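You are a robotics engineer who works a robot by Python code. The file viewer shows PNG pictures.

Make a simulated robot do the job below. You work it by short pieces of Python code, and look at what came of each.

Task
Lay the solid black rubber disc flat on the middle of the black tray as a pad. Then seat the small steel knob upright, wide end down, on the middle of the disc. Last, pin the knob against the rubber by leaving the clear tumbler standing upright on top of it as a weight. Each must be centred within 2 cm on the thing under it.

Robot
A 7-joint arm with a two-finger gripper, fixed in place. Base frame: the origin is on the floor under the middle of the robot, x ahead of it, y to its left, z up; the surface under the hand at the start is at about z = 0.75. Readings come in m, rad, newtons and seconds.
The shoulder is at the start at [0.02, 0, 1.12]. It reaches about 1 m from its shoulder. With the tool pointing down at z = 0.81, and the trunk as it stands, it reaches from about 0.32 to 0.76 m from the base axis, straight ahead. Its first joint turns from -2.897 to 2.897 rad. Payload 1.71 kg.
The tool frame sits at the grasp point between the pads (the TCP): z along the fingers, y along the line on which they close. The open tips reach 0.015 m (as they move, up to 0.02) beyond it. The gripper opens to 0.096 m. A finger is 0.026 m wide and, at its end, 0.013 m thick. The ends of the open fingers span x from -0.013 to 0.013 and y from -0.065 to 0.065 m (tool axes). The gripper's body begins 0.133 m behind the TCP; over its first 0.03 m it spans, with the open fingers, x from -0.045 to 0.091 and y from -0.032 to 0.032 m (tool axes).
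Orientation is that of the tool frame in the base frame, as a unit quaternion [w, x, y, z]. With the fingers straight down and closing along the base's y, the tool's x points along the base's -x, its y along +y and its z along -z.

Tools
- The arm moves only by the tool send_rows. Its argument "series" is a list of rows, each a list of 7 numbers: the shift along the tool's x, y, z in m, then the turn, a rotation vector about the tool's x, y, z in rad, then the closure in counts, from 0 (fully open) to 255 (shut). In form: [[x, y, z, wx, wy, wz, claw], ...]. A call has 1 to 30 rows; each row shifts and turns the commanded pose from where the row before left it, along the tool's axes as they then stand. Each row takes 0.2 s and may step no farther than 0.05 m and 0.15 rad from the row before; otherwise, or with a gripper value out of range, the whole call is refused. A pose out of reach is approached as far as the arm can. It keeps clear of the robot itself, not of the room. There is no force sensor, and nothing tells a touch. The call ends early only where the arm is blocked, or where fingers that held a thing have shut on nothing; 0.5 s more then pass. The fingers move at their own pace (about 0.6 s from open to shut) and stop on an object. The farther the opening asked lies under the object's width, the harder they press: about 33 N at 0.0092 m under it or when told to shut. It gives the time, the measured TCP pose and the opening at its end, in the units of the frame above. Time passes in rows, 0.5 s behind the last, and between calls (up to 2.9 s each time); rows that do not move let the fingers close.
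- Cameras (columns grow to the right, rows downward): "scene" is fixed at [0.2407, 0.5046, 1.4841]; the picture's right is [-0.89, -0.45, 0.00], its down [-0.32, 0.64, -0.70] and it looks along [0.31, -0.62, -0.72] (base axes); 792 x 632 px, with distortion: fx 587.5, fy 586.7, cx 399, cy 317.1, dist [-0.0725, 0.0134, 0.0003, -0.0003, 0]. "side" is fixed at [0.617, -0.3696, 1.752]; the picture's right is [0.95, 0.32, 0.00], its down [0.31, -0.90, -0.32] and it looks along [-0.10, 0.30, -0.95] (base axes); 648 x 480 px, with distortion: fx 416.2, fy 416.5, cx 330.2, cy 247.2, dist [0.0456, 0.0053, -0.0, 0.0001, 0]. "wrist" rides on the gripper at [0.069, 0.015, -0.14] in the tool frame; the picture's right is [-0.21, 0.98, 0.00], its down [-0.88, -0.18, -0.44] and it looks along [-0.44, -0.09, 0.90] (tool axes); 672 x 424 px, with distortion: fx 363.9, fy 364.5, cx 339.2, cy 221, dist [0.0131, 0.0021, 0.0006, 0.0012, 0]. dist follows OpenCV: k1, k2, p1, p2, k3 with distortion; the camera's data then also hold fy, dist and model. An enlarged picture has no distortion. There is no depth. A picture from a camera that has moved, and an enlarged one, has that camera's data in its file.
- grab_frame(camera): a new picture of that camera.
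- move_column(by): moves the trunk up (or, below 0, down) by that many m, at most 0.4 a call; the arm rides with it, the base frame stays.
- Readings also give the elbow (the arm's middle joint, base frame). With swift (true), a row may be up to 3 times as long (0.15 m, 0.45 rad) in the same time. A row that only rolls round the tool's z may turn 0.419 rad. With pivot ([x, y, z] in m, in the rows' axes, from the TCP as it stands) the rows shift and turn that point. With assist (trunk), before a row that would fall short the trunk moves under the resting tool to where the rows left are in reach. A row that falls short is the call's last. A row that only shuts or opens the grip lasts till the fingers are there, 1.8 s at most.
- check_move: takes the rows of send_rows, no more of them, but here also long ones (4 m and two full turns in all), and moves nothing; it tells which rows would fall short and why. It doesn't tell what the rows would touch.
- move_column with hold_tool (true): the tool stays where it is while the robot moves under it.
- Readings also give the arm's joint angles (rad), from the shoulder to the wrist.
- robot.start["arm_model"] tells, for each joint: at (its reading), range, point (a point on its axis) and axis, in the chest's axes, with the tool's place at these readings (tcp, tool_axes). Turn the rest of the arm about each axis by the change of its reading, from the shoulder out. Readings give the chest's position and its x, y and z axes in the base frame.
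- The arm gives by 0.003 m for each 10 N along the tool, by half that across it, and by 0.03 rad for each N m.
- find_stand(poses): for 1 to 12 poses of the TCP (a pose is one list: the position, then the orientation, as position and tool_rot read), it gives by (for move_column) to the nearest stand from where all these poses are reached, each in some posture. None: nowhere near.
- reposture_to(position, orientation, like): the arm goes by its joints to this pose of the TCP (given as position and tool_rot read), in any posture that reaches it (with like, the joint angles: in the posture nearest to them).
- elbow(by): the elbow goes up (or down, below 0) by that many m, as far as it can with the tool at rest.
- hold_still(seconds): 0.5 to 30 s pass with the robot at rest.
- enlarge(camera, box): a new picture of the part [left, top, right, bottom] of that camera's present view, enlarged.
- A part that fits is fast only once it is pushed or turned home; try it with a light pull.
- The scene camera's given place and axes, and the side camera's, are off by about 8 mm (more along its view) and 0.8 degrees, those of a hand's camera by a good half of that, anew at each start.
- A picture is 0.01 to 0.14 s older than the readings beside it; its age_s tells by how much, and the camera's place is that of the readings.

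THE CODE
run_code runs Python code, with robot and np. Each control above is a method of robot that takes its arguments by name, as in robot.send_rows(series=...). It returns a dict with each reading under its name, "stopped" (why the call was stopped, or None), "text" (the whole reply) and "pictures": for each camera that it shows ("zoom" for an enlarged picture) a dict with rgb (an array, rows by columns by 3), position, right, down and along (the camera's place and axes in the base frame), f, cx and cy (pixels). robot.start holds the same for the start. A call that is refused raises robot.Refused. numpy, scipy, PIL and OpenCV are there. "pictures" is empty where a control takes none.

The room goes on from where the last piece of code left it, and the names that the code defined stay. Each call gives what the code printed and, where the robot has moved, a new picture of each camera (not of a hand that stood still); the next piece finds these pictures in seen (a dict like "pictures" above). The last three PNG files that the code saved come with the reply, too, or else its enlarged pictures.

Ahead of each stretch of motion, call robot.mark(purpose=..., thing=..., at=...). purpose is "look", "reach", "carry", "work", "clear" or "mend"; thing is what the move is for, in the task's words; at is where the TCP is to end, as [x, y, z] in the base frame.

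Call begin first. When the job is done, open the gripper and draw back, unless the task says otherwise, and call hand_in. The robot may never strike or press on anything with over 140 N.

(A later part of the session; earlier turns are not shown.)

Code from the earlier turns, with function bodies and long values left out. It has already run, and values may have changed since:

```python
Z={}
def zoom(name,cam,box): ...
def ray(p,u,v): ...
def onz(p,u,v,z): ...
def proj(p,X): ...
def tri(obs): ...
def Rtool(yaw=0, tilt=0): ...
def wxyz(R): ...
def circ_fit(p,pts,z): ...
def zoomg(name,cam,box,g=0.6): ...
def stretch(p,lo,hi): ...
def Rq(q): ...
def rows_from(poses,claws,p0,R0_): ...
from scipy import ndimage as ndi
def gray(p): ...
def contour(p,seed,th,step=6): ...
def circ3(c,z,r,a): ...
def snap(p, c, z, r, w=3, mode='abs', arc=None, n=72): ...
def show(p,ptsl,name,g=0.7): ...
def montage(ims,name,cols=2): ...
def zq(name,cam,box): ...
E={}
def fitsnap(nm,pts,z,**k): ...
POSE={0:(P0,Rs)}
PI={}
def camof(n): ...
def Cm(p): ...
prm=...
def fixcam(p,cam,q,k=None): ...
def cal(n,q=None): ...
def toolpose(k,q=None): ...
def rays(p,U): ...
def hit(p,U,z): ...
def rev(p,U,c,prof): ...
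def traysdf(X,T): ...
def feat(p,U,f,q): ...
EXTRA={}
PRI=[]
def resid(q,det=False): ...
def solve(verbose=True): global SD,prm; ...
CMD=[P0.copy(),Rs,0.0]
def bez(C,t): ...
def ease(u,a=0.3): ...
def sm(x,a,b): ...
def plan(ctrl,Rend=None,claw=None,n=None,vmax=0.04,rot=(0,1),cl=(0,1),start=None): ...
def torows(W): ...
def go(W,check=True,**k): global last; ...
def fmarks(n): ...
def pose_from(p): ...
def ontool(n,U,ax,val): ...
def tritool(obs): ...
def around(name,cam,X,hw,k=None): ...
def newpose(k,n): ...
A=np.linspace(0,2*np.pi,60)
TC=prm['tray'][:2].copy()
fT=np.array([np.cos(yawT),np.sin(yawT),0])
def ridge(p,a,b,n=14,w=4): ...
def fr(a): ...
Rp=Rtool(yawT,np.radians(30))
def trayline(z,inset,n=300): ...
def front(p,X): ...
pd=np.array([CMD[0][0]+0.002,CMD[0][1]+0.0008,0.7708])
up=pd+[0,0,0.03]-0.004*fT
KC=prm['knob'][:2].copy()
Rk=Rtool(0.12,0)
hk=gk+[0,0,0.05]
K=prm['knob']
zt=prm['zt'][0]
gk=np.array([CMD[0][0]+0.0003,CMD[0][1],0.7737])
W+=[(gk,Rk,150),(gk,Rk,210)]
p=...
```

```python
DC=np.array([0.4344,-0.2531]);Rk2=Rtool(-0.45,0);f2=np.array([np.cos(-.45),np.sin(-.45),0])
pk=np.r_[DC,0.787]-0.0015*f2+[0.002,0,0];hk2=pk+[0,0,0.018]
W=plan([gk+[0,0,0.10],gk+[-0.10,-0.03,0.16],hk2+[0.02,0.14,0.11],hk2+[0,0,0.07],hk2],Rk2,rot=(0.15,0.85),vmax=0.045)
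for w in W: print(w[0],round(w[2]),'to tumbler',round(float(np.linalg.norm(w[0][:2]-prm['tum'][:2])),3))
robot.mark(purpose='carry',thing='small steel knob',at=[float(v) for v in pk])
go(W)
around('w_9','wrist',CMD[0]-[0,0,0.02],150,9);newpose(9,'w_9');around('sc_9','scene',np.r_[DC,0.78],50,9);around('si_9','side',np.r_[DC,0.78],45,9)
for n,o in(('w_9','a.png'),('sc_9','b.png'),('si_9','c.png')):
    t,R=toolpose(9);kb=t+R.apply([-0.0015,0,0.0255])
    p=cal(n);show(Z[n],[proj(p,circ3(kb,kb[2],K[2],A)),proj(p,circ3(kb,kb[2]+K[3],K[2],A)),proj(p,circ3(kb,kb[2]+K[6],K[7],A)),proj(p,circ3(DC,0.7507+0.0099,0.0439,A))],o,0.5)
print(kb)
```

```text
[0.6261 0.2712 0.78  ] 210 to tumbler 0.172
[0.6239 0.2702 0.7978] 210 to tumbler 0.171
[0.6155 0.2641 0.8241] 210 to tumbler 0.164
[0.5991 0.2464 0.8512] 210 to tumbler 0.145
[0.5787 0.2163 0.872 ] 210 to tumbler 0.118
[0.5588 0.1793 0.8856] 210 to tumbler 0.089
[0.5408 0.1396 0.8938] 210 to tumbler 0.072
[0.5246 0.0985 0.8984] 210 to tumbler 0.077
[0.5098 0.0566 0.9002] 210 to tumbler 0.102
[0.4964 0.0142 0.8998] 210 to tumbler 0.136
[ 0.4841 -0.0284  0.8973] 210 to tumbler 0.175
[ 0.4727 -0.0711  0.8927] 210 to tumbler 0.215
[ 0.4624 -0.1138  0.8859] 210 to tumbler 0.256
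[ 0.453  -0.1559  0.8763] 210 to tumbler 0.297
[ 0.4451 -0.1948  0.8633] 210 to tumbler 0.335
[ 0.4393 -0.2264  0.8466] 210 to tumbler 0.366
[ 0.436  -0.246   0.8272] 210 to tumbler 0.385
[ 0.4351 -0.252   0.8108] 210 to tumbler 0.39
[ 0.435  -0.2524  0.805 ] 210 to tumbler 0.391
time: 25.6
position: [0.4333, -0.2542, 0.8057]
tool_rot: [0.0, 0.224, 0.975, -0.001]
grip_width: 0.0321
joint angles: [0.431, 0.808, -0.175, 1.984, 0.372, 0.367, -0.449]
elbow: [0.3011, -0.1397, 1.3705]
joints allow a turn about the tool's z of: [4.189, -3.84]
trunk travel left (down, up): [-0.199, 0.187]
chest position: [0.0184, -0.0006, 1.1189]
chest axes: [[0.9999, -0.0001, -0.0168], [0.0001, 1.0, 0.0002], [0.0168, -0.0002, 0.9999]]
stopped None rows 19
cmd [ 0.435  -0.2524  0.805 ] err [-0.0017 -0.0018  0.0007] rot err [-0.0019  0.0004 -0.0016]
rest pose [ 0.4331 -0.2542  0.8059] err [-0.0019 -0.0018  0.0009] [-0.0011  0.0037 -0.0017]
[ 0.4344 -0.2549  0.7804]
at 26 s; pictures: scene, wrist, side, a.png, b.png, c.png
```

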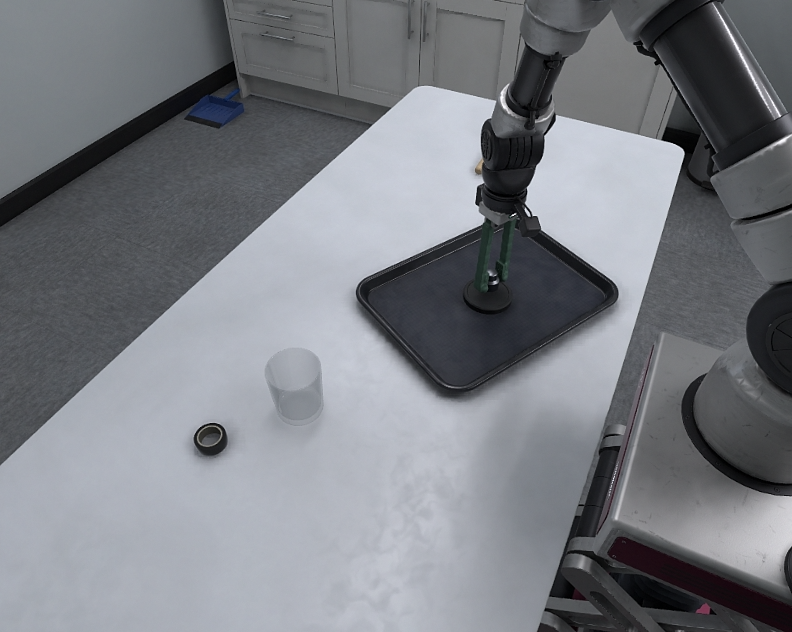

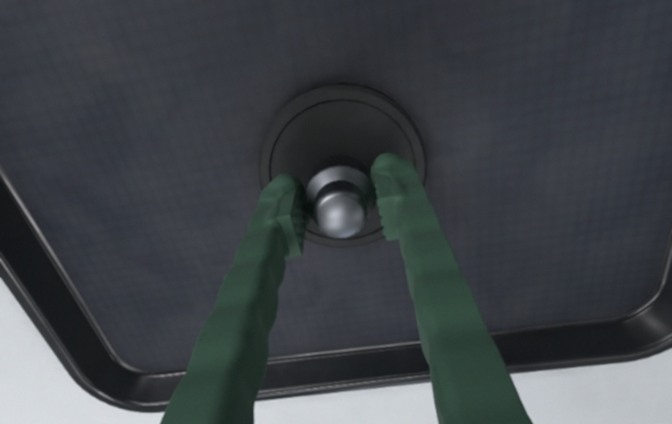

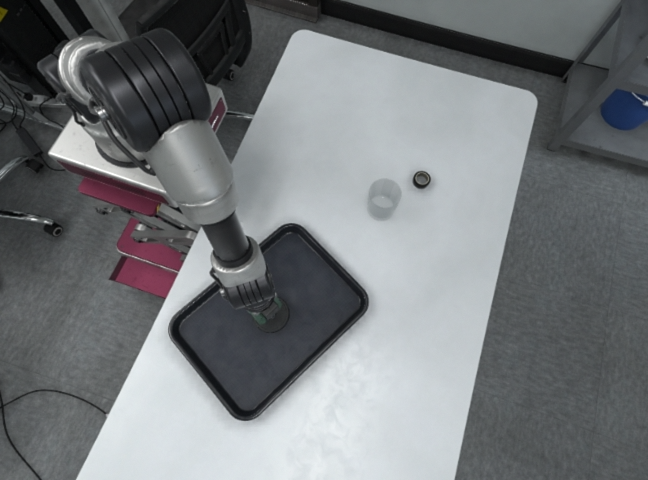

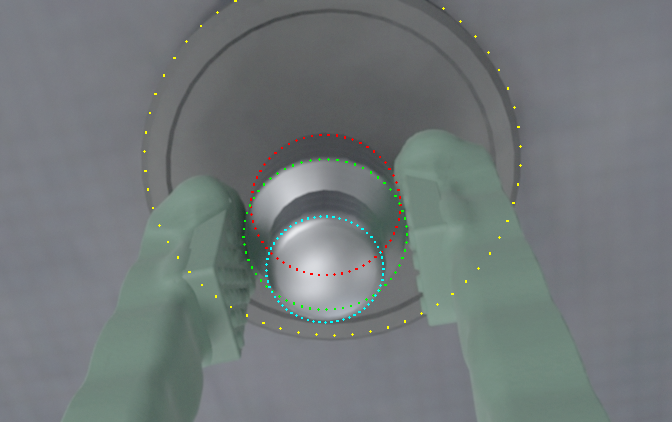

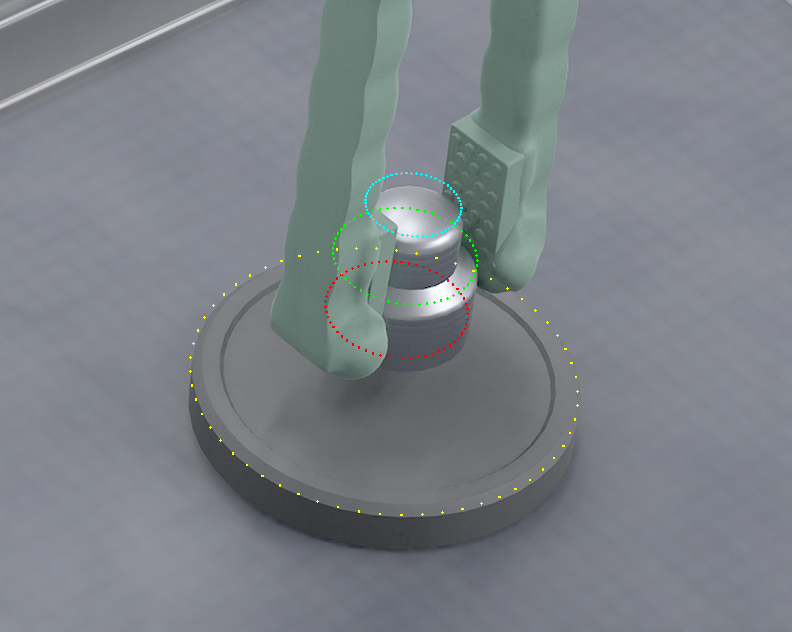

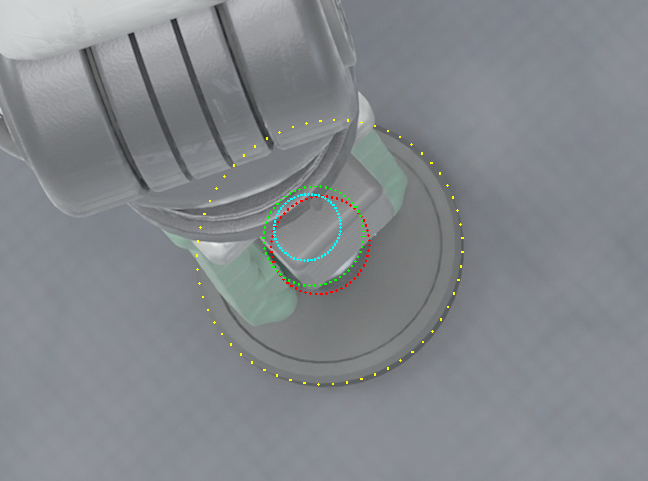

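```python
import inspect
_resid=resid
def resid(q,det=False):
    R=_resid(q,True)
    for k in POSE: R['pr',k]=q['pose%d'%k]/np.array([.0009]*3+[.0015]*3)
    return R if det else np.concatenate(list(R.values()))
prm['disc2']=np.array([*DC,0.7507]);prm['rec']=np.array([0.037,0.0113]);prm['kh9']=kb.copy()
EXTRA['rec1']=lambda p,U,q:rev(p,U,q['disc'][:2],[(q['zt'][0]+q['rec'][1],q['rec'][0])])/2
EXTRA['rec2']=lambda p,U,q:rev(p,U,q['disc2'][:2],[(q['disc2'][2]+q['rec'][1],q['rec'][0])])/2
EXTRA['edge2']=lambda p,U,q:rev(p,U,q['disc2'][:2],[(q['disc2'][2]+q['disc'][3],q['disc'][2])])
EXTRA['edge1']=lambda p,U,q:rev(p,U,q['disc'][:2],[(q['zt'][0]+q['disc'][3],q['disc'][2])])
def mkknob(key):
    EXTRA[key+'bot']=lambda p,U,q:rev(p,U,q[key][:2],[(q[key][2],q['knob'][2])])
    EXTRA[key+'sh']=lambda p,U,q:rev(p,U,q[key][:2],[(q[key][2]+q['knob'][3],q['knob'][2])])
    EXTRA[key+'hb']=lambda p,U,q:rev(p,U,q[key][:2],[(q[key][2]+q['knob'][5],q['knob'][4])])
    EXTRA[key+'ht']=lambda p,U,q:rev(p,U,q[key][:2],[(q[key][2]+q['knob'][6],q['knob'][7])])
mkknob('kh9')
def nogreen(p,U):
    im=p['rgb'].astype(float);gm=ndi.binary_dilation(ndi.gaussian_filter(im[...,1]-(im[...,0]+im[...,2])/2,1.5)>5,iterations=6)
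    return U[~gm[U[:,1].round().astype(int).clip(0,gm.shape[0]-1),U[:,0].round().astype(int).clip(0,gm.shape[1]-1)]]
for n in('sc_disc','si_disc','w_disc','w_disc1','w_2'):
    E[n,'rec1']=nogreen(Z[n],snap(cal(n),prm['disc'][:2],zt+0.0113,0.037,w=5,mode='dark'))
for n in('sc_disc','w_disc','w_disc1','w_2'):
    E[n,'edge1']=nogreen(Z[n],snap(cal(n),prm['disc'][:2],zt+0.0099,0.0439,w=5,mode='down',arc=(0,0.9)))
for n in('sc_d7','si_d7','w_9','w_6'):
    E[n,'rec2']=nogreen(Z[n],snap(cal(n),DC,0.7507+0.0113,0.037,w=6,mode='dark'))
for n in('sc_d7','w_6'):
    E[n,'edge2']=nogreen(Z[n],snap(cal(n),DC,0.7507+0.0099,0.0439,w=6,mode='down',arc=(0,1.0)))
kb2=kb+[0,0.0015,-0.002]
E['w_9','kh9sh']=snap(cal('w_9'),kb,kb[2]+K[3],K[2],w=4,mode='down',arc=(0,0.9))
E['w_9','kh9hb']=snap(cal('w_9'),kb,kb[2]+K[5],K[4],w=4,mode='up',arc=(0,0.9))
E['w_9','kh9ht']=snap(cal('w_9'),kb,kb[2]+K[6],K[7],w=4,mode='down',arc=(np.pi,0.9))
E['sc_9','kh9sh']=nogreen(Z['sc_9'],snap(cal('sc_9'),kb2,kb2[2]+K[3],K[2],w=5,mode='down',arc=(0.5,0.7)))
E['sc_9','kh9hb']=nogreen(Z['sc_9'],snap(cal('sc_9'),kb2,kb2[2]+K[5],K[4],w=5,mode='up',arc=(0.5,0.7)))
E['sc_9','kh9ht']=nogreen(Z['sc_9'],snap(cal('sc_9'),kb2,kb2[2]+K[6],K[7],w=5,mode='down',arc=(np.pi,0.6)))
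kc7=KC+[0,-0.0017]
for n,c in(('w_7',kc7),('w_8',KC),('sc_8',KC)):
    off=0.5 if n=='sc_8' else 0
    E[n,'knobsh']=nogreen(Z[n],snap(cal(n),c,zt+K[3],K[2],w=5,mode='abs',arc=(off,0.7)))
    E[n,'knobhb']=nogreen(Z[n],snap(cal(n),c,zt+K[5],K[4],w=6,mode='up',arc=(off,0.7)))
    E[n,'knobht']=nogreen(Z[n],snap(cal(n),c,zt+K[6],K[7],w=6,mode='up',arc=(np.pi+off,0.6)))
zq('w_9b','wrist',[0,0,672,424]);PI['w_9b']=9
def snapline(p,P,w=4,mode='up'):
    g=ndi.gaussian_filter(gray(p),0.7);H,W_=g.shape;out=[]
    for X in front(p,P):
        e=1e-3;gr=np.array([traysdf(np.array([X+d]),prm['tray'])[0]-traysdf(np.array([X-d]),prm['tray'])[0] for d in np.eye(3)*e]);gr/=np.linalg.norm(gr)
        if gr@(X-p['position'])<0.05: continue
        u=proj(p,X)[0]
        if min(u)<7 or u[0]>W_-8 or u[1]>H-8: continue
        t=proj(p,X+e*np.cross(gr,[0,0,1]))[0]-u;t/=np.linalg.norm(t);nn=np.array([t[1],-t[0]]);nn*=np.sign(nn@(proj(p,X+e*gr)[0]-u))
        s=np.arange(-w,w+.01,0.1);q=u+s[:,None]*nn;d=ndi.gaussian_filter1d(ndi.map_coordinates(g,[q[:,1],q[:,0]],order=1),5,order=1);out.append(q[d.argmax()])
    return nogreen(p,np.array(out))
prm['rimr']=np.array([0.002])
def trayfar(p,U,q):
    r=[]
    for a in np.linspace(0,np.pi/2,7):
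        X,t=hit(p,U,q['zt'][0]+q['tray'][6]+q['rimr'][0]*np.sin(a));r.append((traysdf(X,q['tray'])+q['rimr'][0]*(1-np.cos(a)))*p['f']/t)
    return np.min(r,0)/1.5
EXTRA['trayfar']=trayfar
for n in('sc_tray','si_tray','w_tray'): E.pop((n,'tray'),None)
for n in('w_5','w_9b','sc_tray','w_tray'): E[n,'trayfar']=snapline(cal(n),trayline(0.7671,0))
E['si_tray','trayfar']=contour(Z['si_tray'],(320,240),72,12)
E['sc_tray','tray']=np.array([[310.,570]])
PRI.append(lambda q:(q['rimr'][0]-0.003)/0.0015)
for k in list(E):
    if len(E[k])==0: del E[k]
solve()
```

```text
scene [ 0.0064 -0.005   0.0006 -0.0042  0.0009 -0.0085] +- [0.001  0.0012 0.0014 0.0008 0.0011 0.0011]
side [-0.0027  0.0057 -0.0012  0.0082  0.0086 -0.0045] +- [0.0014 0.0015 0.0016 0.0012 0.0013 0.0013]
wrist [-0.001   0.0071  0.0073  0.0006 -0.0016 -0.0048] +- [0.0003 0.0007 0.0013 0.0011 0.0016 0.0013]
zt [0.7479] +- [0.0015]
disc [0.8668 0.0979 0.044  0.01   0.0019 0.0019] +- [0.0007 0.0005 0.0001 0.0001 0.0003 0.0003]
tum [0.6019 0.1006 0.0398 0.0348 0.0918] +- [0.0005 0.0005 0.0001 0.0001 0.0003]
tape [0.6813 0.213  0.018  0.017 ] +- [0.0006 0.0005 0.0001 0.0002]
knob [0.6261 0.2711 0.0158 0.0168 0.0113 0.0204 0.0319 0.0102] +- [0.0005 0.0006 0.0001 0.0001 0.0001 0.0002 0.0002 0.0001]
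tray [ 0.4344 -0.254   1.0841  0.2046  0.1528  0.0478  0.0171] +- [0.0007 0.0008 0.002  0.0005 0.0004 0.0011 0.0008]
pu [ 0.0085  0.0416 -0.0205] +- [0.0002 0.0002 0.0016]
pl [0.0089 0.0485 0.0047] +- [0.0002 0.0003 0.0016]
pb [ 0.0094  0.0457 -0.0227] +- [0.0008 0.001  0.0021]
pose0 [ 0.0004 -0.0008  0.0003  0.0011  0.0005 -0.0002] +- [0.0005 0.0005 0.0006 0.0013 0.0011 0.0012]
pose1 [ 0.0002 -0.0002 -0.0002 -0.0003 -0.0002 -0.0003] +- [0.0006 0.0005 0.0005 0.0012 0.0012 0.0014]
pose2 [-0.0002  0.0002 -0.0003 -0.0002  0.0004  0.    ] +- [0.0006 0.0005 0.0005 0.0013 0.0013 0.0015]
pose3 [-0.  0.  0.  0. -0.  0.] +- [0.0009 0.0009 0.0009 0.0015 0.0015 0.0015]
pose4 [ 0.  0.  0.  0.  0. -0.] +- [0.0009 0.0009 0.0009 0.0015 0.0015 0.0015]
pose5 [ 0.0004  0.     -0.0004  0.0003 -0.0003 -0.0001] +- [0.0008 0.0008 0.0006 0.0012 0.0014 0.0014]
pose6 [ 0.0001 -0.     -0.0004  0.0004  0.0003  0.    ] +- [0.0006 0.0006 0.0005 0.0015 0.0014 0.0015]
pose7 [0.     0.0016 0.0017 0.0002 0.0002 0.    ] +- [0.0005 0.0006 0.0006 0.0015 0.0015 0.0015]
pose8 [-0.0004 -0.0004  0.0016 -0.0002  0.0002 -0.    ] +- [0.0005 0.0006 0.0006 0.0015 0.0015 0.0015]
pose9 [-0.0004  0.0004 -0.0009 -0.0021 -0.001   0.0001] +- [0.0007 0.0007 0.0006 0.0018 0.0014 0.0014]
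disc2 [ 0.434  -0.2533  0.7503] +- [0.0007 0.0007 0.0015]
rec [0.0374 0.0115] +- [0.0001 0.0001]
kh9 [ 0.4342 -0.2546  0.7769] +- [0.0007 0.0007 0.0015]
rimr [0.0032] +- [0.0012]
{('sc_knob', 'knobbot'): 0.9, ('w_knob', 'knobsh'): 1.2, ('sc_knob', 'knobsh'): 1.0, ('w_knob', 'knobhb'): 1.6, ('sc_knob', 'knobhb'): 1.0, ('w_knob', 'knobht'): 0.9, ('sc_knob', 'knobht'): 0.9, ('w_2', 'edge1'): 1.3, ('w_9', 'kh9sh'): 1.7, ('w_9', 'kh9ht'): 0.9, ('sc_9', 'kh9sh'): 3.5, ('w_7', 'knobsh'): 3.4, ('w_7', 'knobhb'): 4.0, ('w_8', 'knobsh'): 2.7, ('w_8', 'knobhb'): 2.7, ('sc_8', 'knobsh'): 3.1, ('sc_8', 'knobhb'): 1.3, ('sc_8', 'knobht'): 0.9, ('w_fL', 'pu', 1, -1): 1.1, ('w_fL', 'pl', 1, -1): 0.8, ('sc_f2', 'pu', 1, -1): 1.6, ('sc_f2', 'pl', 1, -1): 0.9, ('pr', 'wrist'): 1.2, ('pr', 7): 1.1, ('pr', 9): 0.8}
at 26 s; pictures: 191_zoom.png
```

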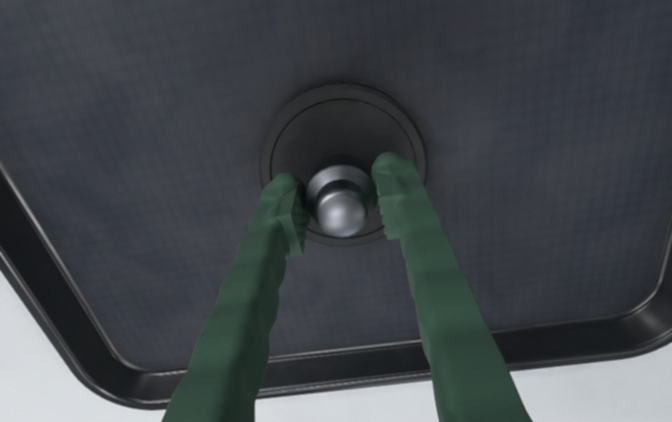

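```python
pk=CMD[0]+[0,0.0012,-0.0175]
robot.mark(purpose='carry',thing='small steel knob',at=[float(v) for v in pk])
go(plan([pk],n=5))
DC=prm['disc2'][:2].copy();K=prm['knob']
around('w_10','wrist',CMD[0]-[0,0,0.02],150,10);newpose(10,'w_10');around('sc_10','scene',np.r_[DC,0.78],50,10)
kb=np.r_[DC,0.7622]
for n,o in(('w_10','a.png'),('sc_10','b.png')):
    p=cal(n);show(Z[n],[proj(p,circ3(kb,kb[2],K[2],A)),proj(p,circ3(kb,kb[2]+K[3],K[2],A)),proj(p,circ3(kb,kb[2]+K[6],K[7],A)),proj(p,circ3(DC,0.7503+0.01,0.044,A))],o,0.5)
```

```text
time: 26.8
position: [0.4342, -0.2511, 0.7902]
tool_rot: [0.0, 0.224, 0.975, 0.0]
grip_width: 0.0321
joint angles: [0.445, 0.841, -0.154, 1.981, 0.379, 0.333, -0.454]
elbow: [0.3135, -0.1464, 1.3578]
joints allow a turn about the tool's z of: [4.189, -3.84]
trunk travel left (down, up): [-0.199, 0.187]
chest position: [0.018, -0.0002, 1.119]
chest axes: [[0.9999, 0.0, -0.0164], [0.0, 1.0, -0.0002], [0.0164, 0.0002, 0.9999]]
stopped None rows 5
cmd [ 0.435  -0.2512  0.7875] err [-0.0008  0.0001  0.0027] rot err [ 0.      0.     -0.0016]
rest pose [ 0.4316 -0.2513  0.7905] err [-0.0034 -0.0001  0.003 ] [-0.0021  0.0004 -0.0023]
at 27 s; pictures: scene, wrist, side, a.png, b.png
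```

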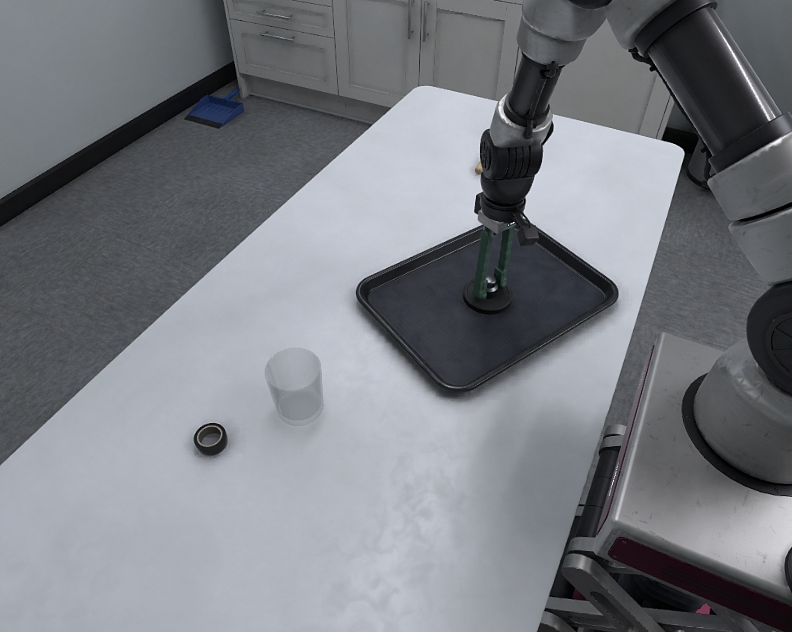

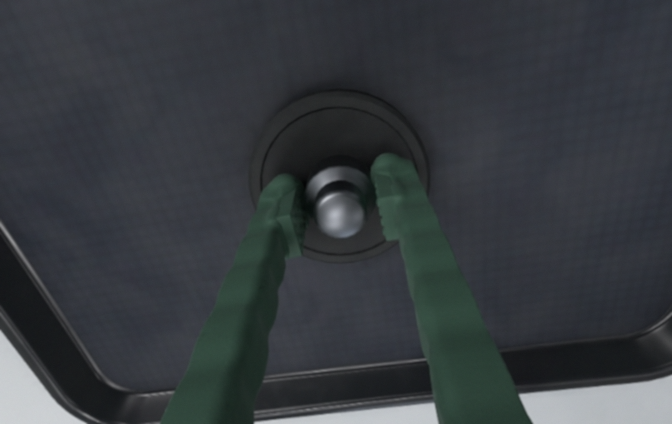

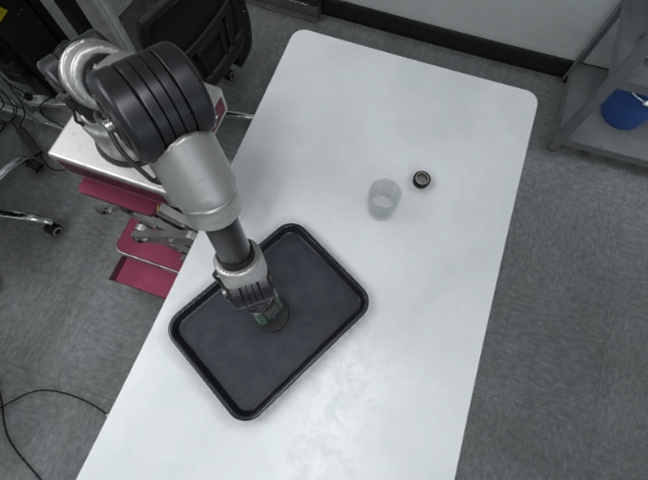

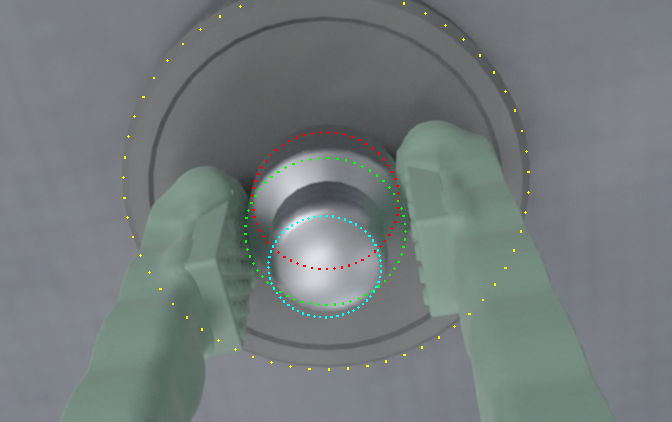

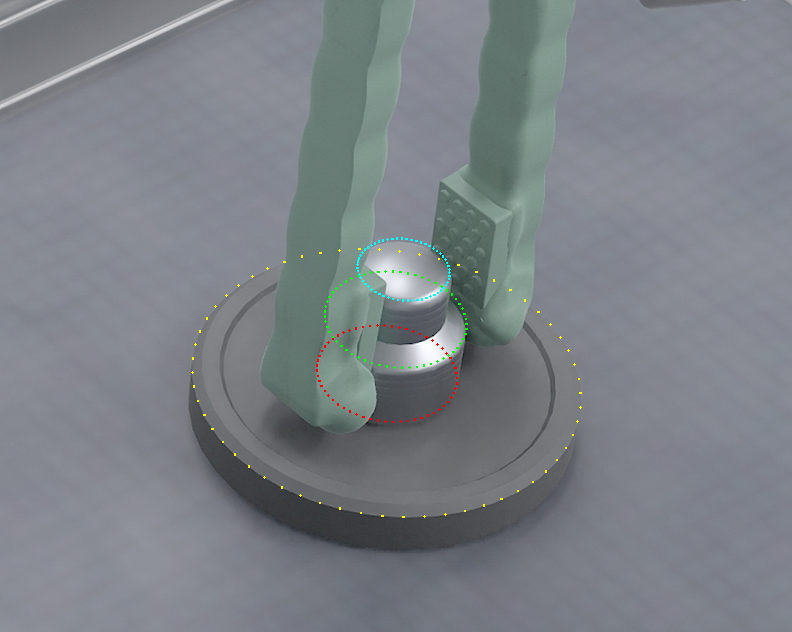

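```python
up=pk+[0,0,0.04]
robot.mark(purpose='clear',thing='small steel knob',at=[float(v) for v in up])
W=[(pk,Rk2,110)];W+=plan([up],n=3,start=W[-1])
go(W)
UC=prm['tum'][:2].copy();Ru=Rtool(0.03,0)
gu=np.r_[UC+[0.0015,0],0.8325];hu=gu+[0,0,0.042]
W=plan([up+[0.01,0.03,0.09],hu+[-0.04,-0.09,0.075],hu+[0,0,0.06],hu],Ru,claw=0,rot=(0.05,0.8),cl=(0.0,0.5),vmax=0.047)
for w in W: print(w[0],round(w[2]),'to tumbler',round(float(np.linalg.norm(w[0][:2]-UC)),3))
if last['grip_width']>0.05 and last['stopped'] is None:
    robot.mark(purpose='reach',thing='clear tumbler',at=[float(v) for v in gu])
    go(W)
    around('w_11','wrist',np.r_[UC,0.81],180,11);newpose(11,'w_11')
    around('sc_11','scene',np.r_[DC,0.775],50);around('si_11','side',np.r_[DC,0.775],45)
    T=prm['tum'];zt=prm['zt'][0];p=cal('w_11')
    show(Z['w_11'],[proj(p,circ3(UC,zt+T[4],T[2],A)),proj(p,circ3(UC,zt,T[3],A))],'a.png',1)
    for n,o in(('sc_11','b.png'),('si_11','c.png')):
        p=cal(n);show(Z[n],[proj(p,circ3(kb,kb[2],K[2],A[::2])),proj(p,circ3(kb,kb[2]+K[3],K[2],A[::2])),proj(p,circ3(kb,kb[2]+K[6],K[7],A[::2])),proj(p,circ3(DC,0.7503+0.01,0.044,A))],o,0.6)
```

```text
time: 28.3
position: [0.4327, -0.2513, 0.8281]
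tool_rot: [0.0, 0.224, 0.975, 0.0]
grip_width: 0.0548
joint angles: [0.415, 0.757, -0.192, 1.998, 0.358, 0.403, -0.433]
elbow: [0.2955, -0.1307, 1.3856]
joints allow a turn about the tool's z of: [4.189, -3.84]
trunk travel left (down, up): [-0.199, 0.187]
chest position: [0.0184, -0.0004, 1.1189]
chest axes: [[0.9999, 0.0, -0.0168], [0.0, 1.0, 0.0], [0.0168, 0.0, 0.9999]]
stopped None rows 4
cmd [ 0.435  -0.2512  0.8275] err [-0.0023 -0.0001  0.0006] rot err [ 0.      0.     -0.0016]
[ 0.4363 -0.2479  0.8356] 103 to tumbler 0.386
[ 0.4424 -0.2337  0.855 ] 85 to tumbler 0.37
[ 0.4551 -0.2067  0.8762] 61 to tumbler 0.341
[ 0.472  -0.1716  0.8939] 36 to tumbler 0.302
[ 0.4902 -0.1341  0.9071] 15 to tumbler 0.26
[ 0.5089 -0.0959  0.9167] 2 to tumbler 0.217
[ 0.5278 -0.0571  0.9232] 0 to tumbler 0.174
[ 0.5469 -0.018   0.9265] 0 to tumbler 0.131
[0.5659 0.0213 0.926 ] 0 to tumbler 0.087
[0.5842 0.0593 0.9194] 0 to tumbler 0.045
[0.598  0.0888 0.9036] 0 to tumbler 0.012
[0.6031 0.0999 0.8829] 0 to tumbler 0.001
[0.6034 0.1006 0.8745] 0 to tumbler 0.001
time: 31.3
position: [0.6027, 0.1011, 0.8725]
tool_rot: [-0.001, -0.016, 1.0, 0.0]
grip_width: 0.0948
joint angles: [-0.3, 0.826, -0.19, 1.597, 0.208, 0.724, -0.016]
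elbow: [0.3294, 0.087, 1.3656]
joints allow a turn about the tool's z of: [3.665, -3.84]
trunk travel left (down, up): [-0.199, 0.187]
chest position: [0.0183, -0.0003, 1.1193]
chest axes: [[0.9999, 0.0, -0.0167], [0.0, 1.0, 0.0], [0.0167, 0.0, 0.9999]]
stopped None rows 13
cmd [0.6034 0.1006 0.8745] err [-0.0007  0.0005 -0.002 ] rot err [-0.     0.002  0.002]
rest pose [0.6022 0.0994 0.8741] err [-0.0012 -0.0013 -0.0004] [0.0006 0.0017 0.0005]
at 31 s; pictures: scene, wrist, side, a.png, b.png, c.png
```

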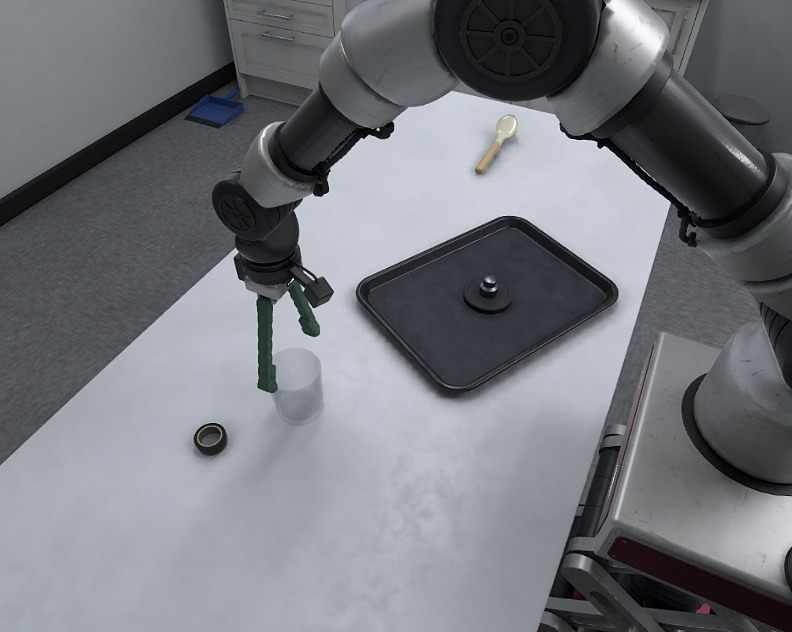

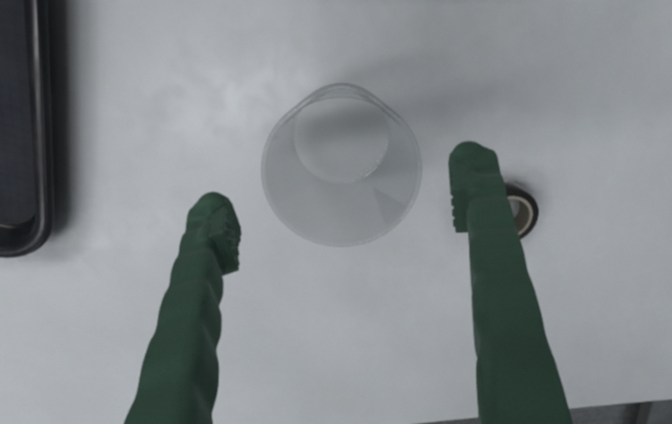

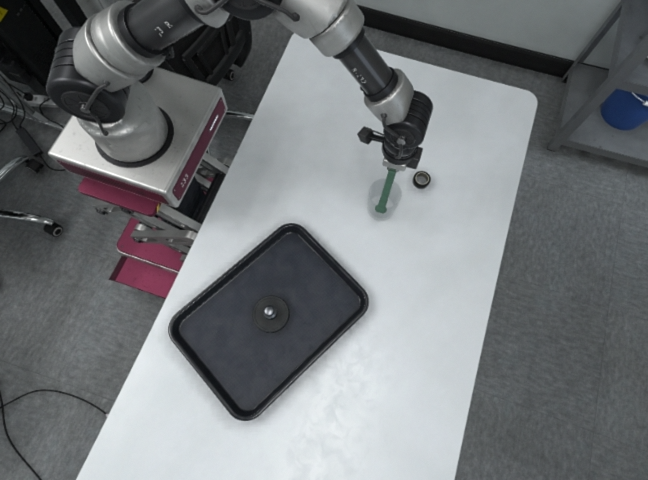

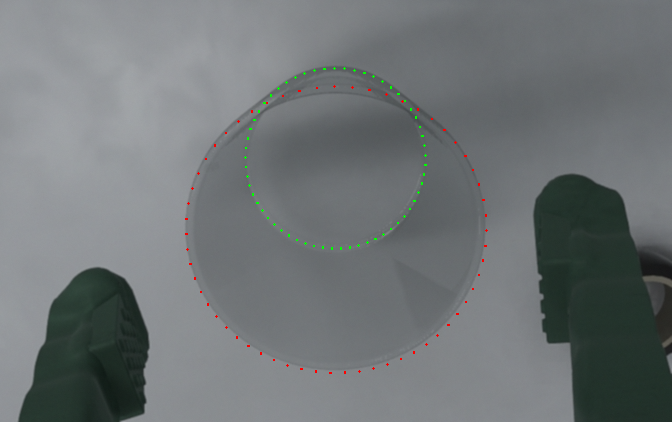

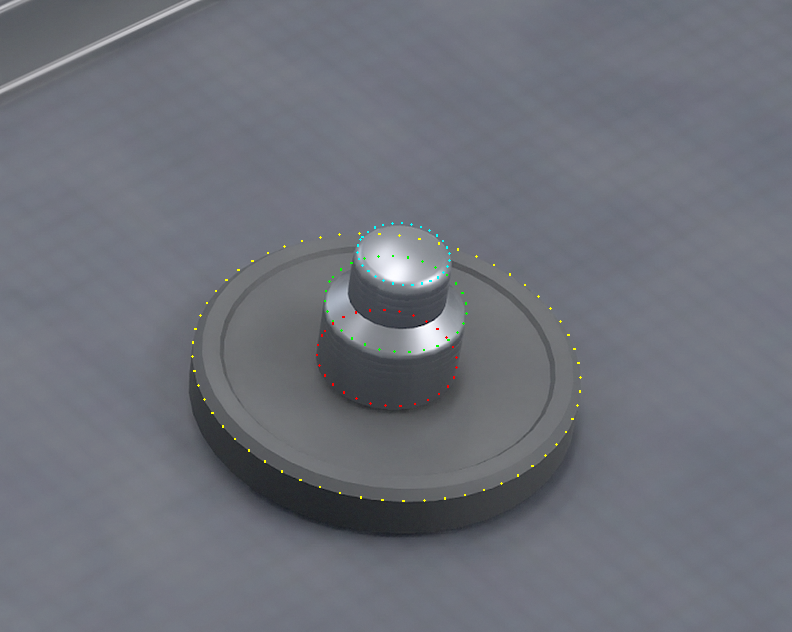

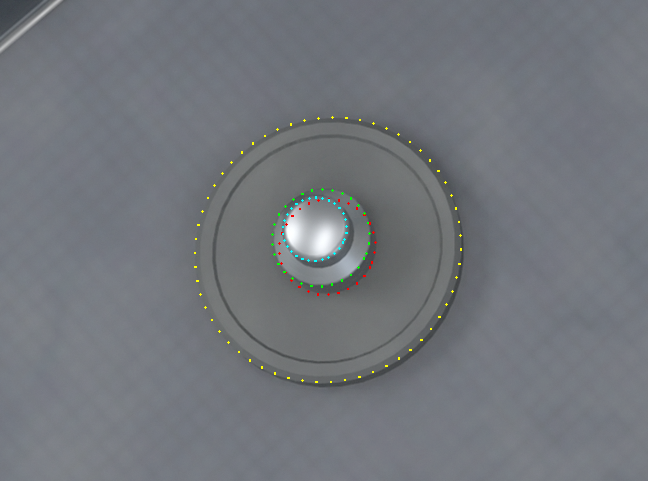

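```python
gu=np.array([0.6029,0.1011,0.8325])
robot.mark(purpose='reach',thing='clear tumbler',at=[float(v) for v in gu])
W=plan([gu],n=6);W+=[(gu,Ru,22),(gu,Ru,60)]
go(W)
around('w_12','wrist',np.r_[UC,0.825],220,12);newpose(12,'w_12')
around('sc_12','scene',np.r_[UC,0.81],80,12);around('si_12','side',np.r_[UC,0.81],50,12)
for n,o in(('w_12','a.png'),('sc_12','b.png'),('si_12','c.png')):
    p=cal(n);show(Z[n],[proj(p,circ3(UC,zt+T[4],T[2],A)),proj(p,circ3(UC,zt,T[3],A))],o,0.9)
```

```text
time: 33.7
position: [0.6008, 0.1023, 0.8324]
tool_rot: [-0.001, -0.016, 1.0, 0.0]
grip_width: 0.0842
joint angles: [-0.29, 0.895, -0.171, 1.599, 0.22, 0.651, -0.024]
elbow: [0.3436, 0.0893, 1.343]
joints allow a turn about the tool's z of: [3.665, -3.84]
trunk travel left (down, up): [-0.199, 0.187]
chest position: [0.0183, -0.0003, 1.1193]
chest axes: [[0.9999, 0.0, -0.0167], [0.0, 1.0, -0.0001], [0.0167, 0.0001, 0.9999]]
stopped None rows 8
cmd [0.6029 0.1011 0.8325] err [-0.0021  0.0012 -0.0001] rot err [-0.     0.002  0.002]
rest pose [0.6011 0.0995 0.8325] err [-0.0018 -0.0016 -0.    ] [ 0.0009  0.0024 -0.0004]
at 34 s; pictures: scene, wrist, side, a.png, b.png, c.png
```

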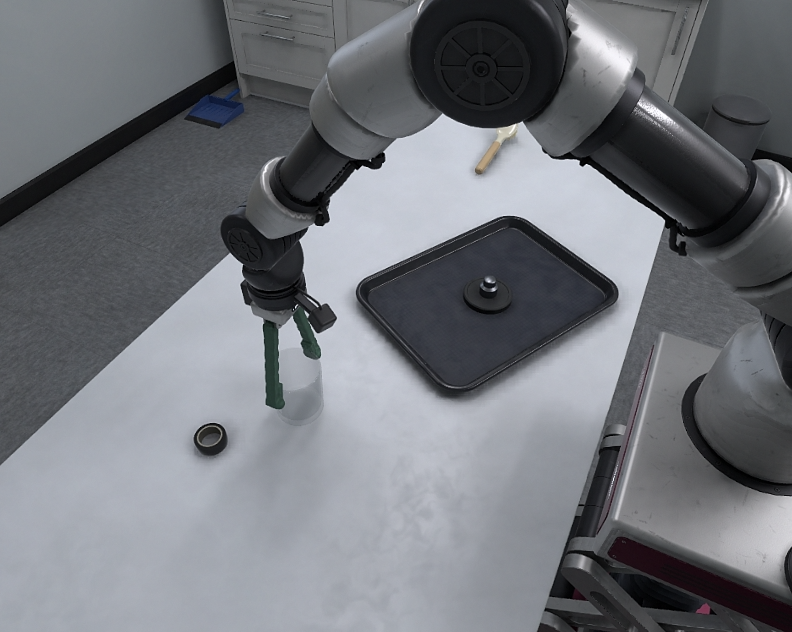

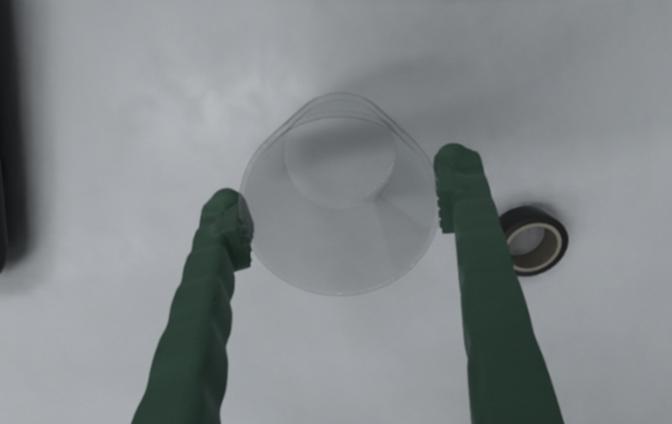

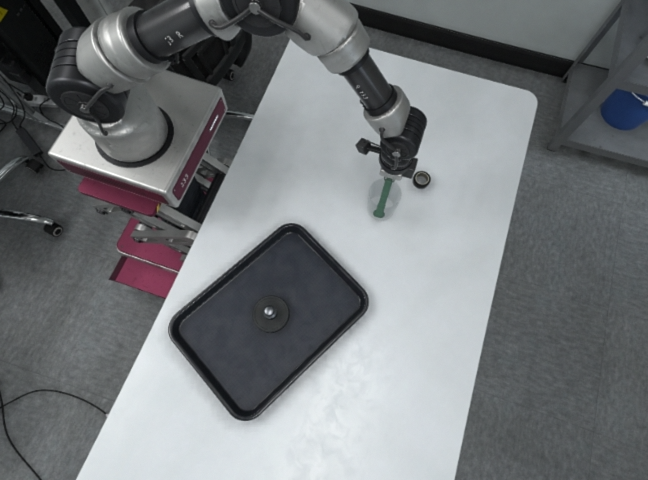

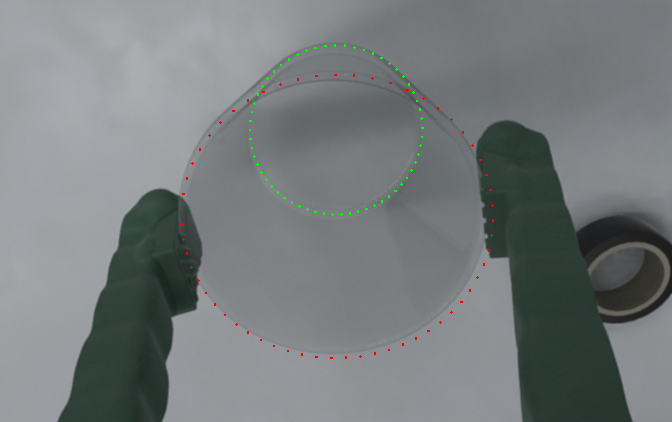

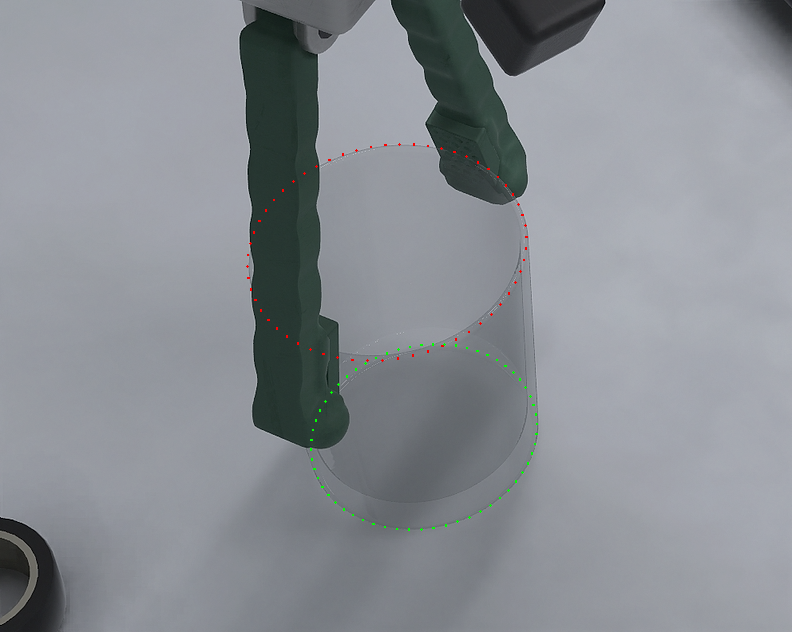

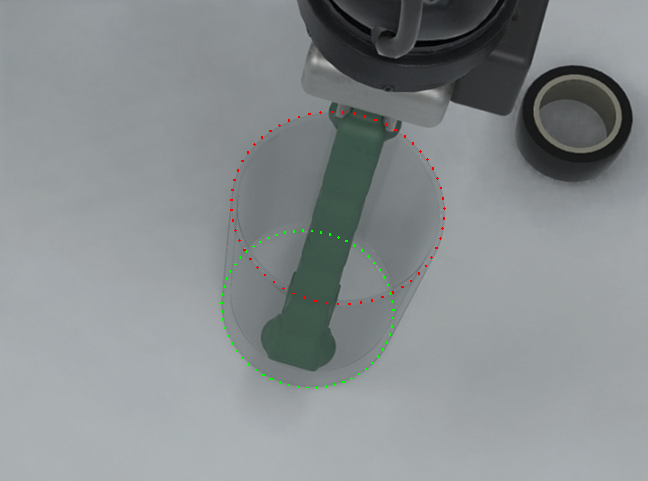

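```python
Ru2=Rtool(-0.40,0)
pu_=np.r_[DC+[0.002,0.001],0.8795];hu2=pu_+[0,0,0.016]
W=plan([gu+[0,0,0.075],gu+[-0.03,-0.05,0.12],hu2+[0.02,0.05,0.05],hu2+[0,0,0.045],hu2],Ru2,rot=(0.15,0.85),vmax=0.033)
for w in W: print(w[0],'to knob',round(float(np.linalg.norm(w[0][:2]-DC)),3))
robot.mark(purpose='carry',thing='clear tumbler',at=[float(v) for v in pu_])
go(W)
zq('w_13','wrist',[165,80,515,302]);PI['w_13']=13;newpose(13,'w_13')
around('sc_13','scene',np.r_[DC,0.835],72,13);around('si_13','side',np.r_[DC,0.84],45,13)
t,R=toolpose(13);ub=t+R.apply([0,0,0.0846]);ut=t+R.apply([0,0,0.0846-T[4]]);print(ub,ut)
for n,o in(('w_13','a.png'),('sc_13','b.png'),('si_13','c.png')):
    p=cal(n);show(Z[n],[proj(p,circ3(ut,ut[2],T[2],A)),proj(p,circ3(ub,ub[2],T[3],A)),proj(p,circ3(kb,kb[2]+K[6],K[7],A[::2]))],o,0.7)
```

```text
[0.6028 0.101  0.8374] to knob 0.393
[0.602  0.0996 0.8511] to knob 0.391
[0.5983 0.0927 0.8711] to knob 0.383
[0.5898 0.0764 0.8915] to knob 0.365
[0.5777 0.0522 0.9072] to knob 0.338
[0.5643 0.0249 0.9181] to knob 0.307
[ 0.5506 -0.0036  0.9257] to knob 0.276
[ 0.5367 -0.0324  0.931 ] to knob 0.244
[ 0.5229 -0.0616  0.9346] to knob 0.211
[ 0.5092 -0.0909  0.9369] to knob 0.179
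[ 0.4955 -0.1203  0.9378] to knob 0.147
[ 0.4819 -0.1498  0.9375] to knob 0.114
[ 0.4685 -0.1793  0.9356] to knob 0.082
[ 0.4557 -0.2074  0.9315] to knob 0.051
[ 0.445  -0.2316  0.9243] to knob 0.024
[ 0.438  -0.2476  0.9124] to knob 0.007
[ 0.4361 -0.2521  0.9   ] to knob 0.002
[ 0.436  -0.2523  0.8955] to knob 0.002
time: 37.6
position: [0.4346, -0.2533, 0.8955]
tool_rot: [-0.002, 0.198, 0.98, -0.001]
grip_width: 0.0842
joint angles: [0.36, 0.621, -0.269, 1.99, 0.307, 0.555, -0.442]
elbow: [0.2639, -0.1024, 1.4252]
joints allow a turn about the tool's z of: [4.189, -3.84]
trunk travel left (down, up): [-0.199, 0.187]
chest position: [0.0193, 0.0004, 1.1171]
chest axes: [[0.9999, 0.0, -0.0168], [0.0, 1.0, 0.0001], [0.0168, -0.0001, 0.9999]]
stopped None rows 18
cmd [ 0.436  -0.2523  0.8955] err [-0.0014 -0.001   0.    ] rot err [-0.0012  0.0043  0.0013]
rest pose [ 0.4344 -0.2523  0.8943] err [-0.0016  0.0001 -0.0012] [-0.0028  0.0041  0.0009]
[ 0.4341 -0.2525  0.8097] [ 0.4345 -0.2522  0.9015]
at 38 s; pictures: scene, wrist, side, a.png, b.png, c.png
```

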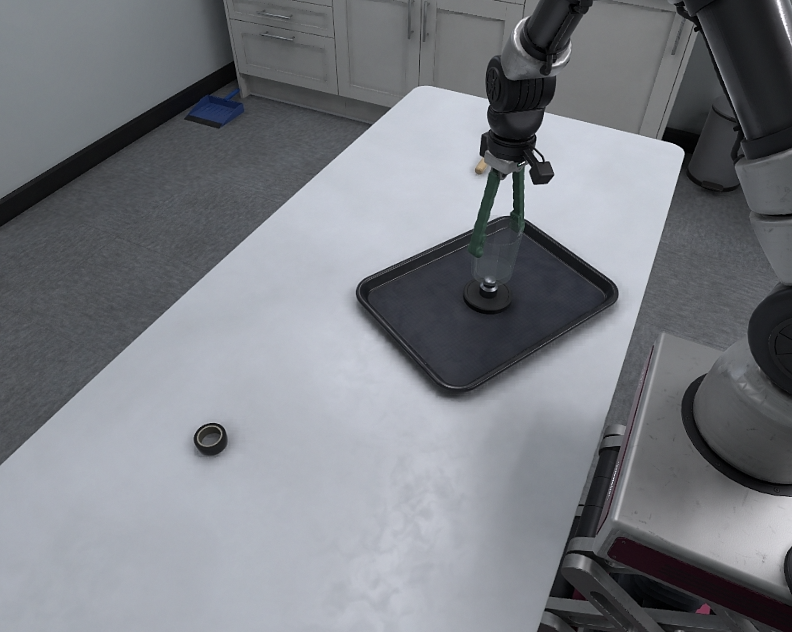

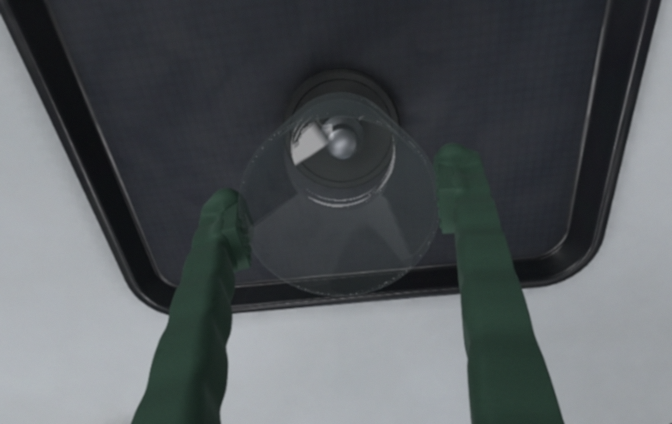

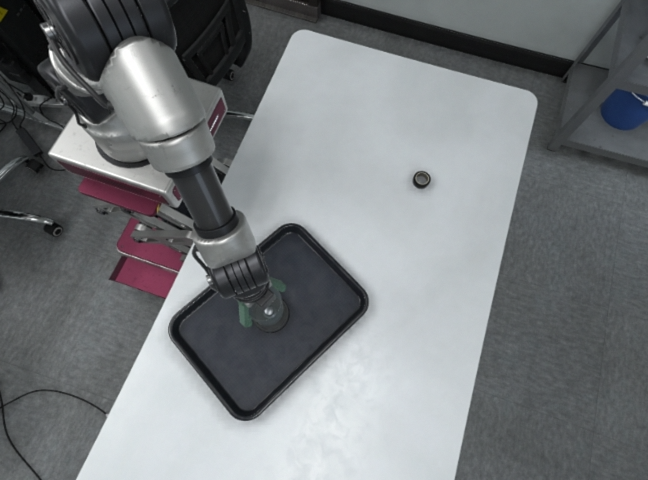

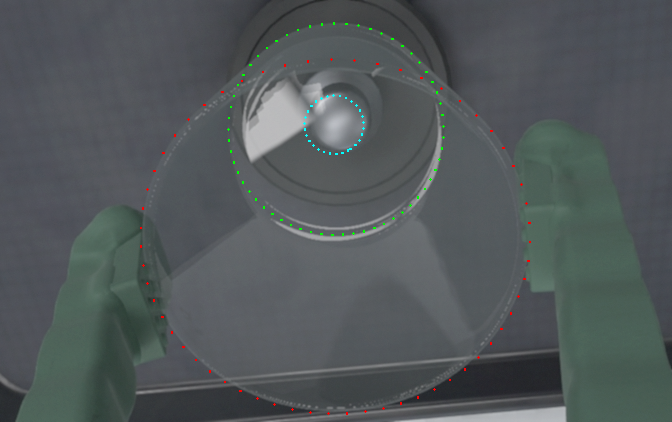

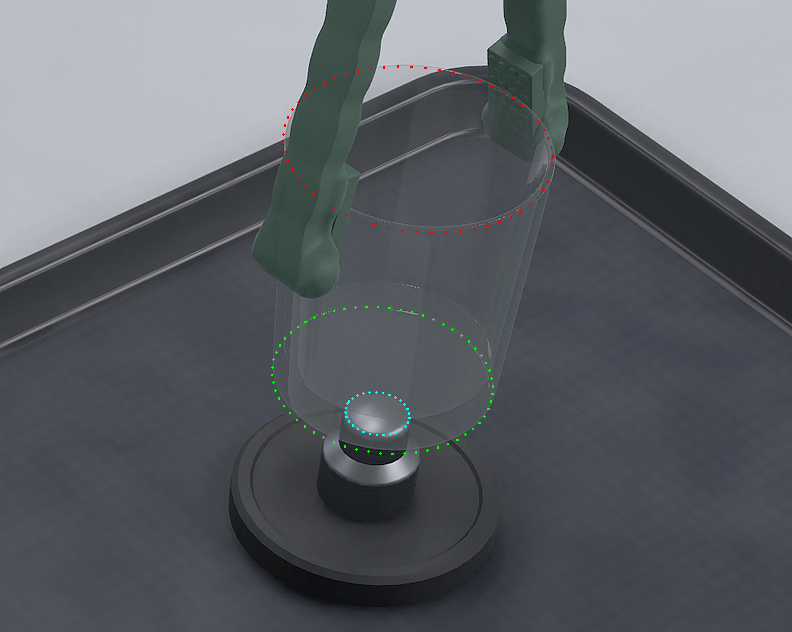

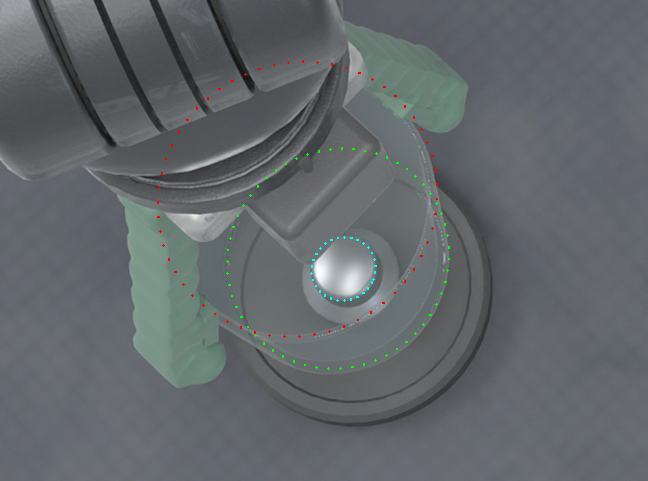

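```python
pu_=np.array([CMD[0][0],CMD[0][1]+0.0005,0.8790])
robot.mark(purpose='carry',thing='clear tumbler',at=[float(v) for v in pu_])
s0=CMD[0].copy()
W=[(np.r_[s0[:2]+(pu_-s0)[:2]*min(1,2*f),s0[2]+(pu_[2]-s0[2])*f],Ru2,60) for f in(0.12,0.36,0.6,0.77,0.88,0.95,1.0)]
go(W)
zq('w_14','wrist',[165,80,515,302]);PI['w_14']=14;newpose(14,'w_14')
around('sc_14','scene',np.r_[DC,0.835],72,14);around('si_14','side',np.r_[DC,0.84],45,14)
ub=np.r_[DC,0.7955];ut=ub+[0,0,T[4]]
for n,o in(('w_14','a.png'),('sc_14','b.png'),('si_14','c.png')):
    p=cal(n);show(Z[n],[proj(p,circ3(ut,ut[2],T[2],A)),proj(p,circ3(ub,ub[2],T[3],A)),proj(p,circ3(kb,kb[2]+K[6],K[7],A[::2]))],o,0.7)
```

```text
time: 39.1
position: [0.435, -0.2513, 0.8832]
tool_rot: [0.0, 0.198, 0.98, -0.001]
grip_width: 0.0842
joint angles: [0.374, 0.646, -0.25, 1.993, 0.319, 0.525, -0.454]
elbow: [0.2707, -0.1091, 1.4172]
joints allow a turn about the tool's z of: [4.189, -3.84]
trunk travel left (down, up): [-0.199, 0.187]
chest position: [0.0189, 0.0007, 1.1171]
chest axes: [[0.9999, 0.0, -0.0164], [0.0, 1.0, -0.0002], [0.0164, 0.0002, 0.9999]]
stopped None rows 7
cmd [ 0.436  -0.2518  0.879 ] err [-0.001   0.0005  0.0042] rot err [-0.002   0.0004  0.0013]
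rest pose [ 0.4333 -0.2532  0.8821] err [-0.0028 -0.0014  0.0031] [0.0004 0.0004 0.0012]
at 39 s; pictures: scene, wrist, side, a.png, b.png, c.png
```

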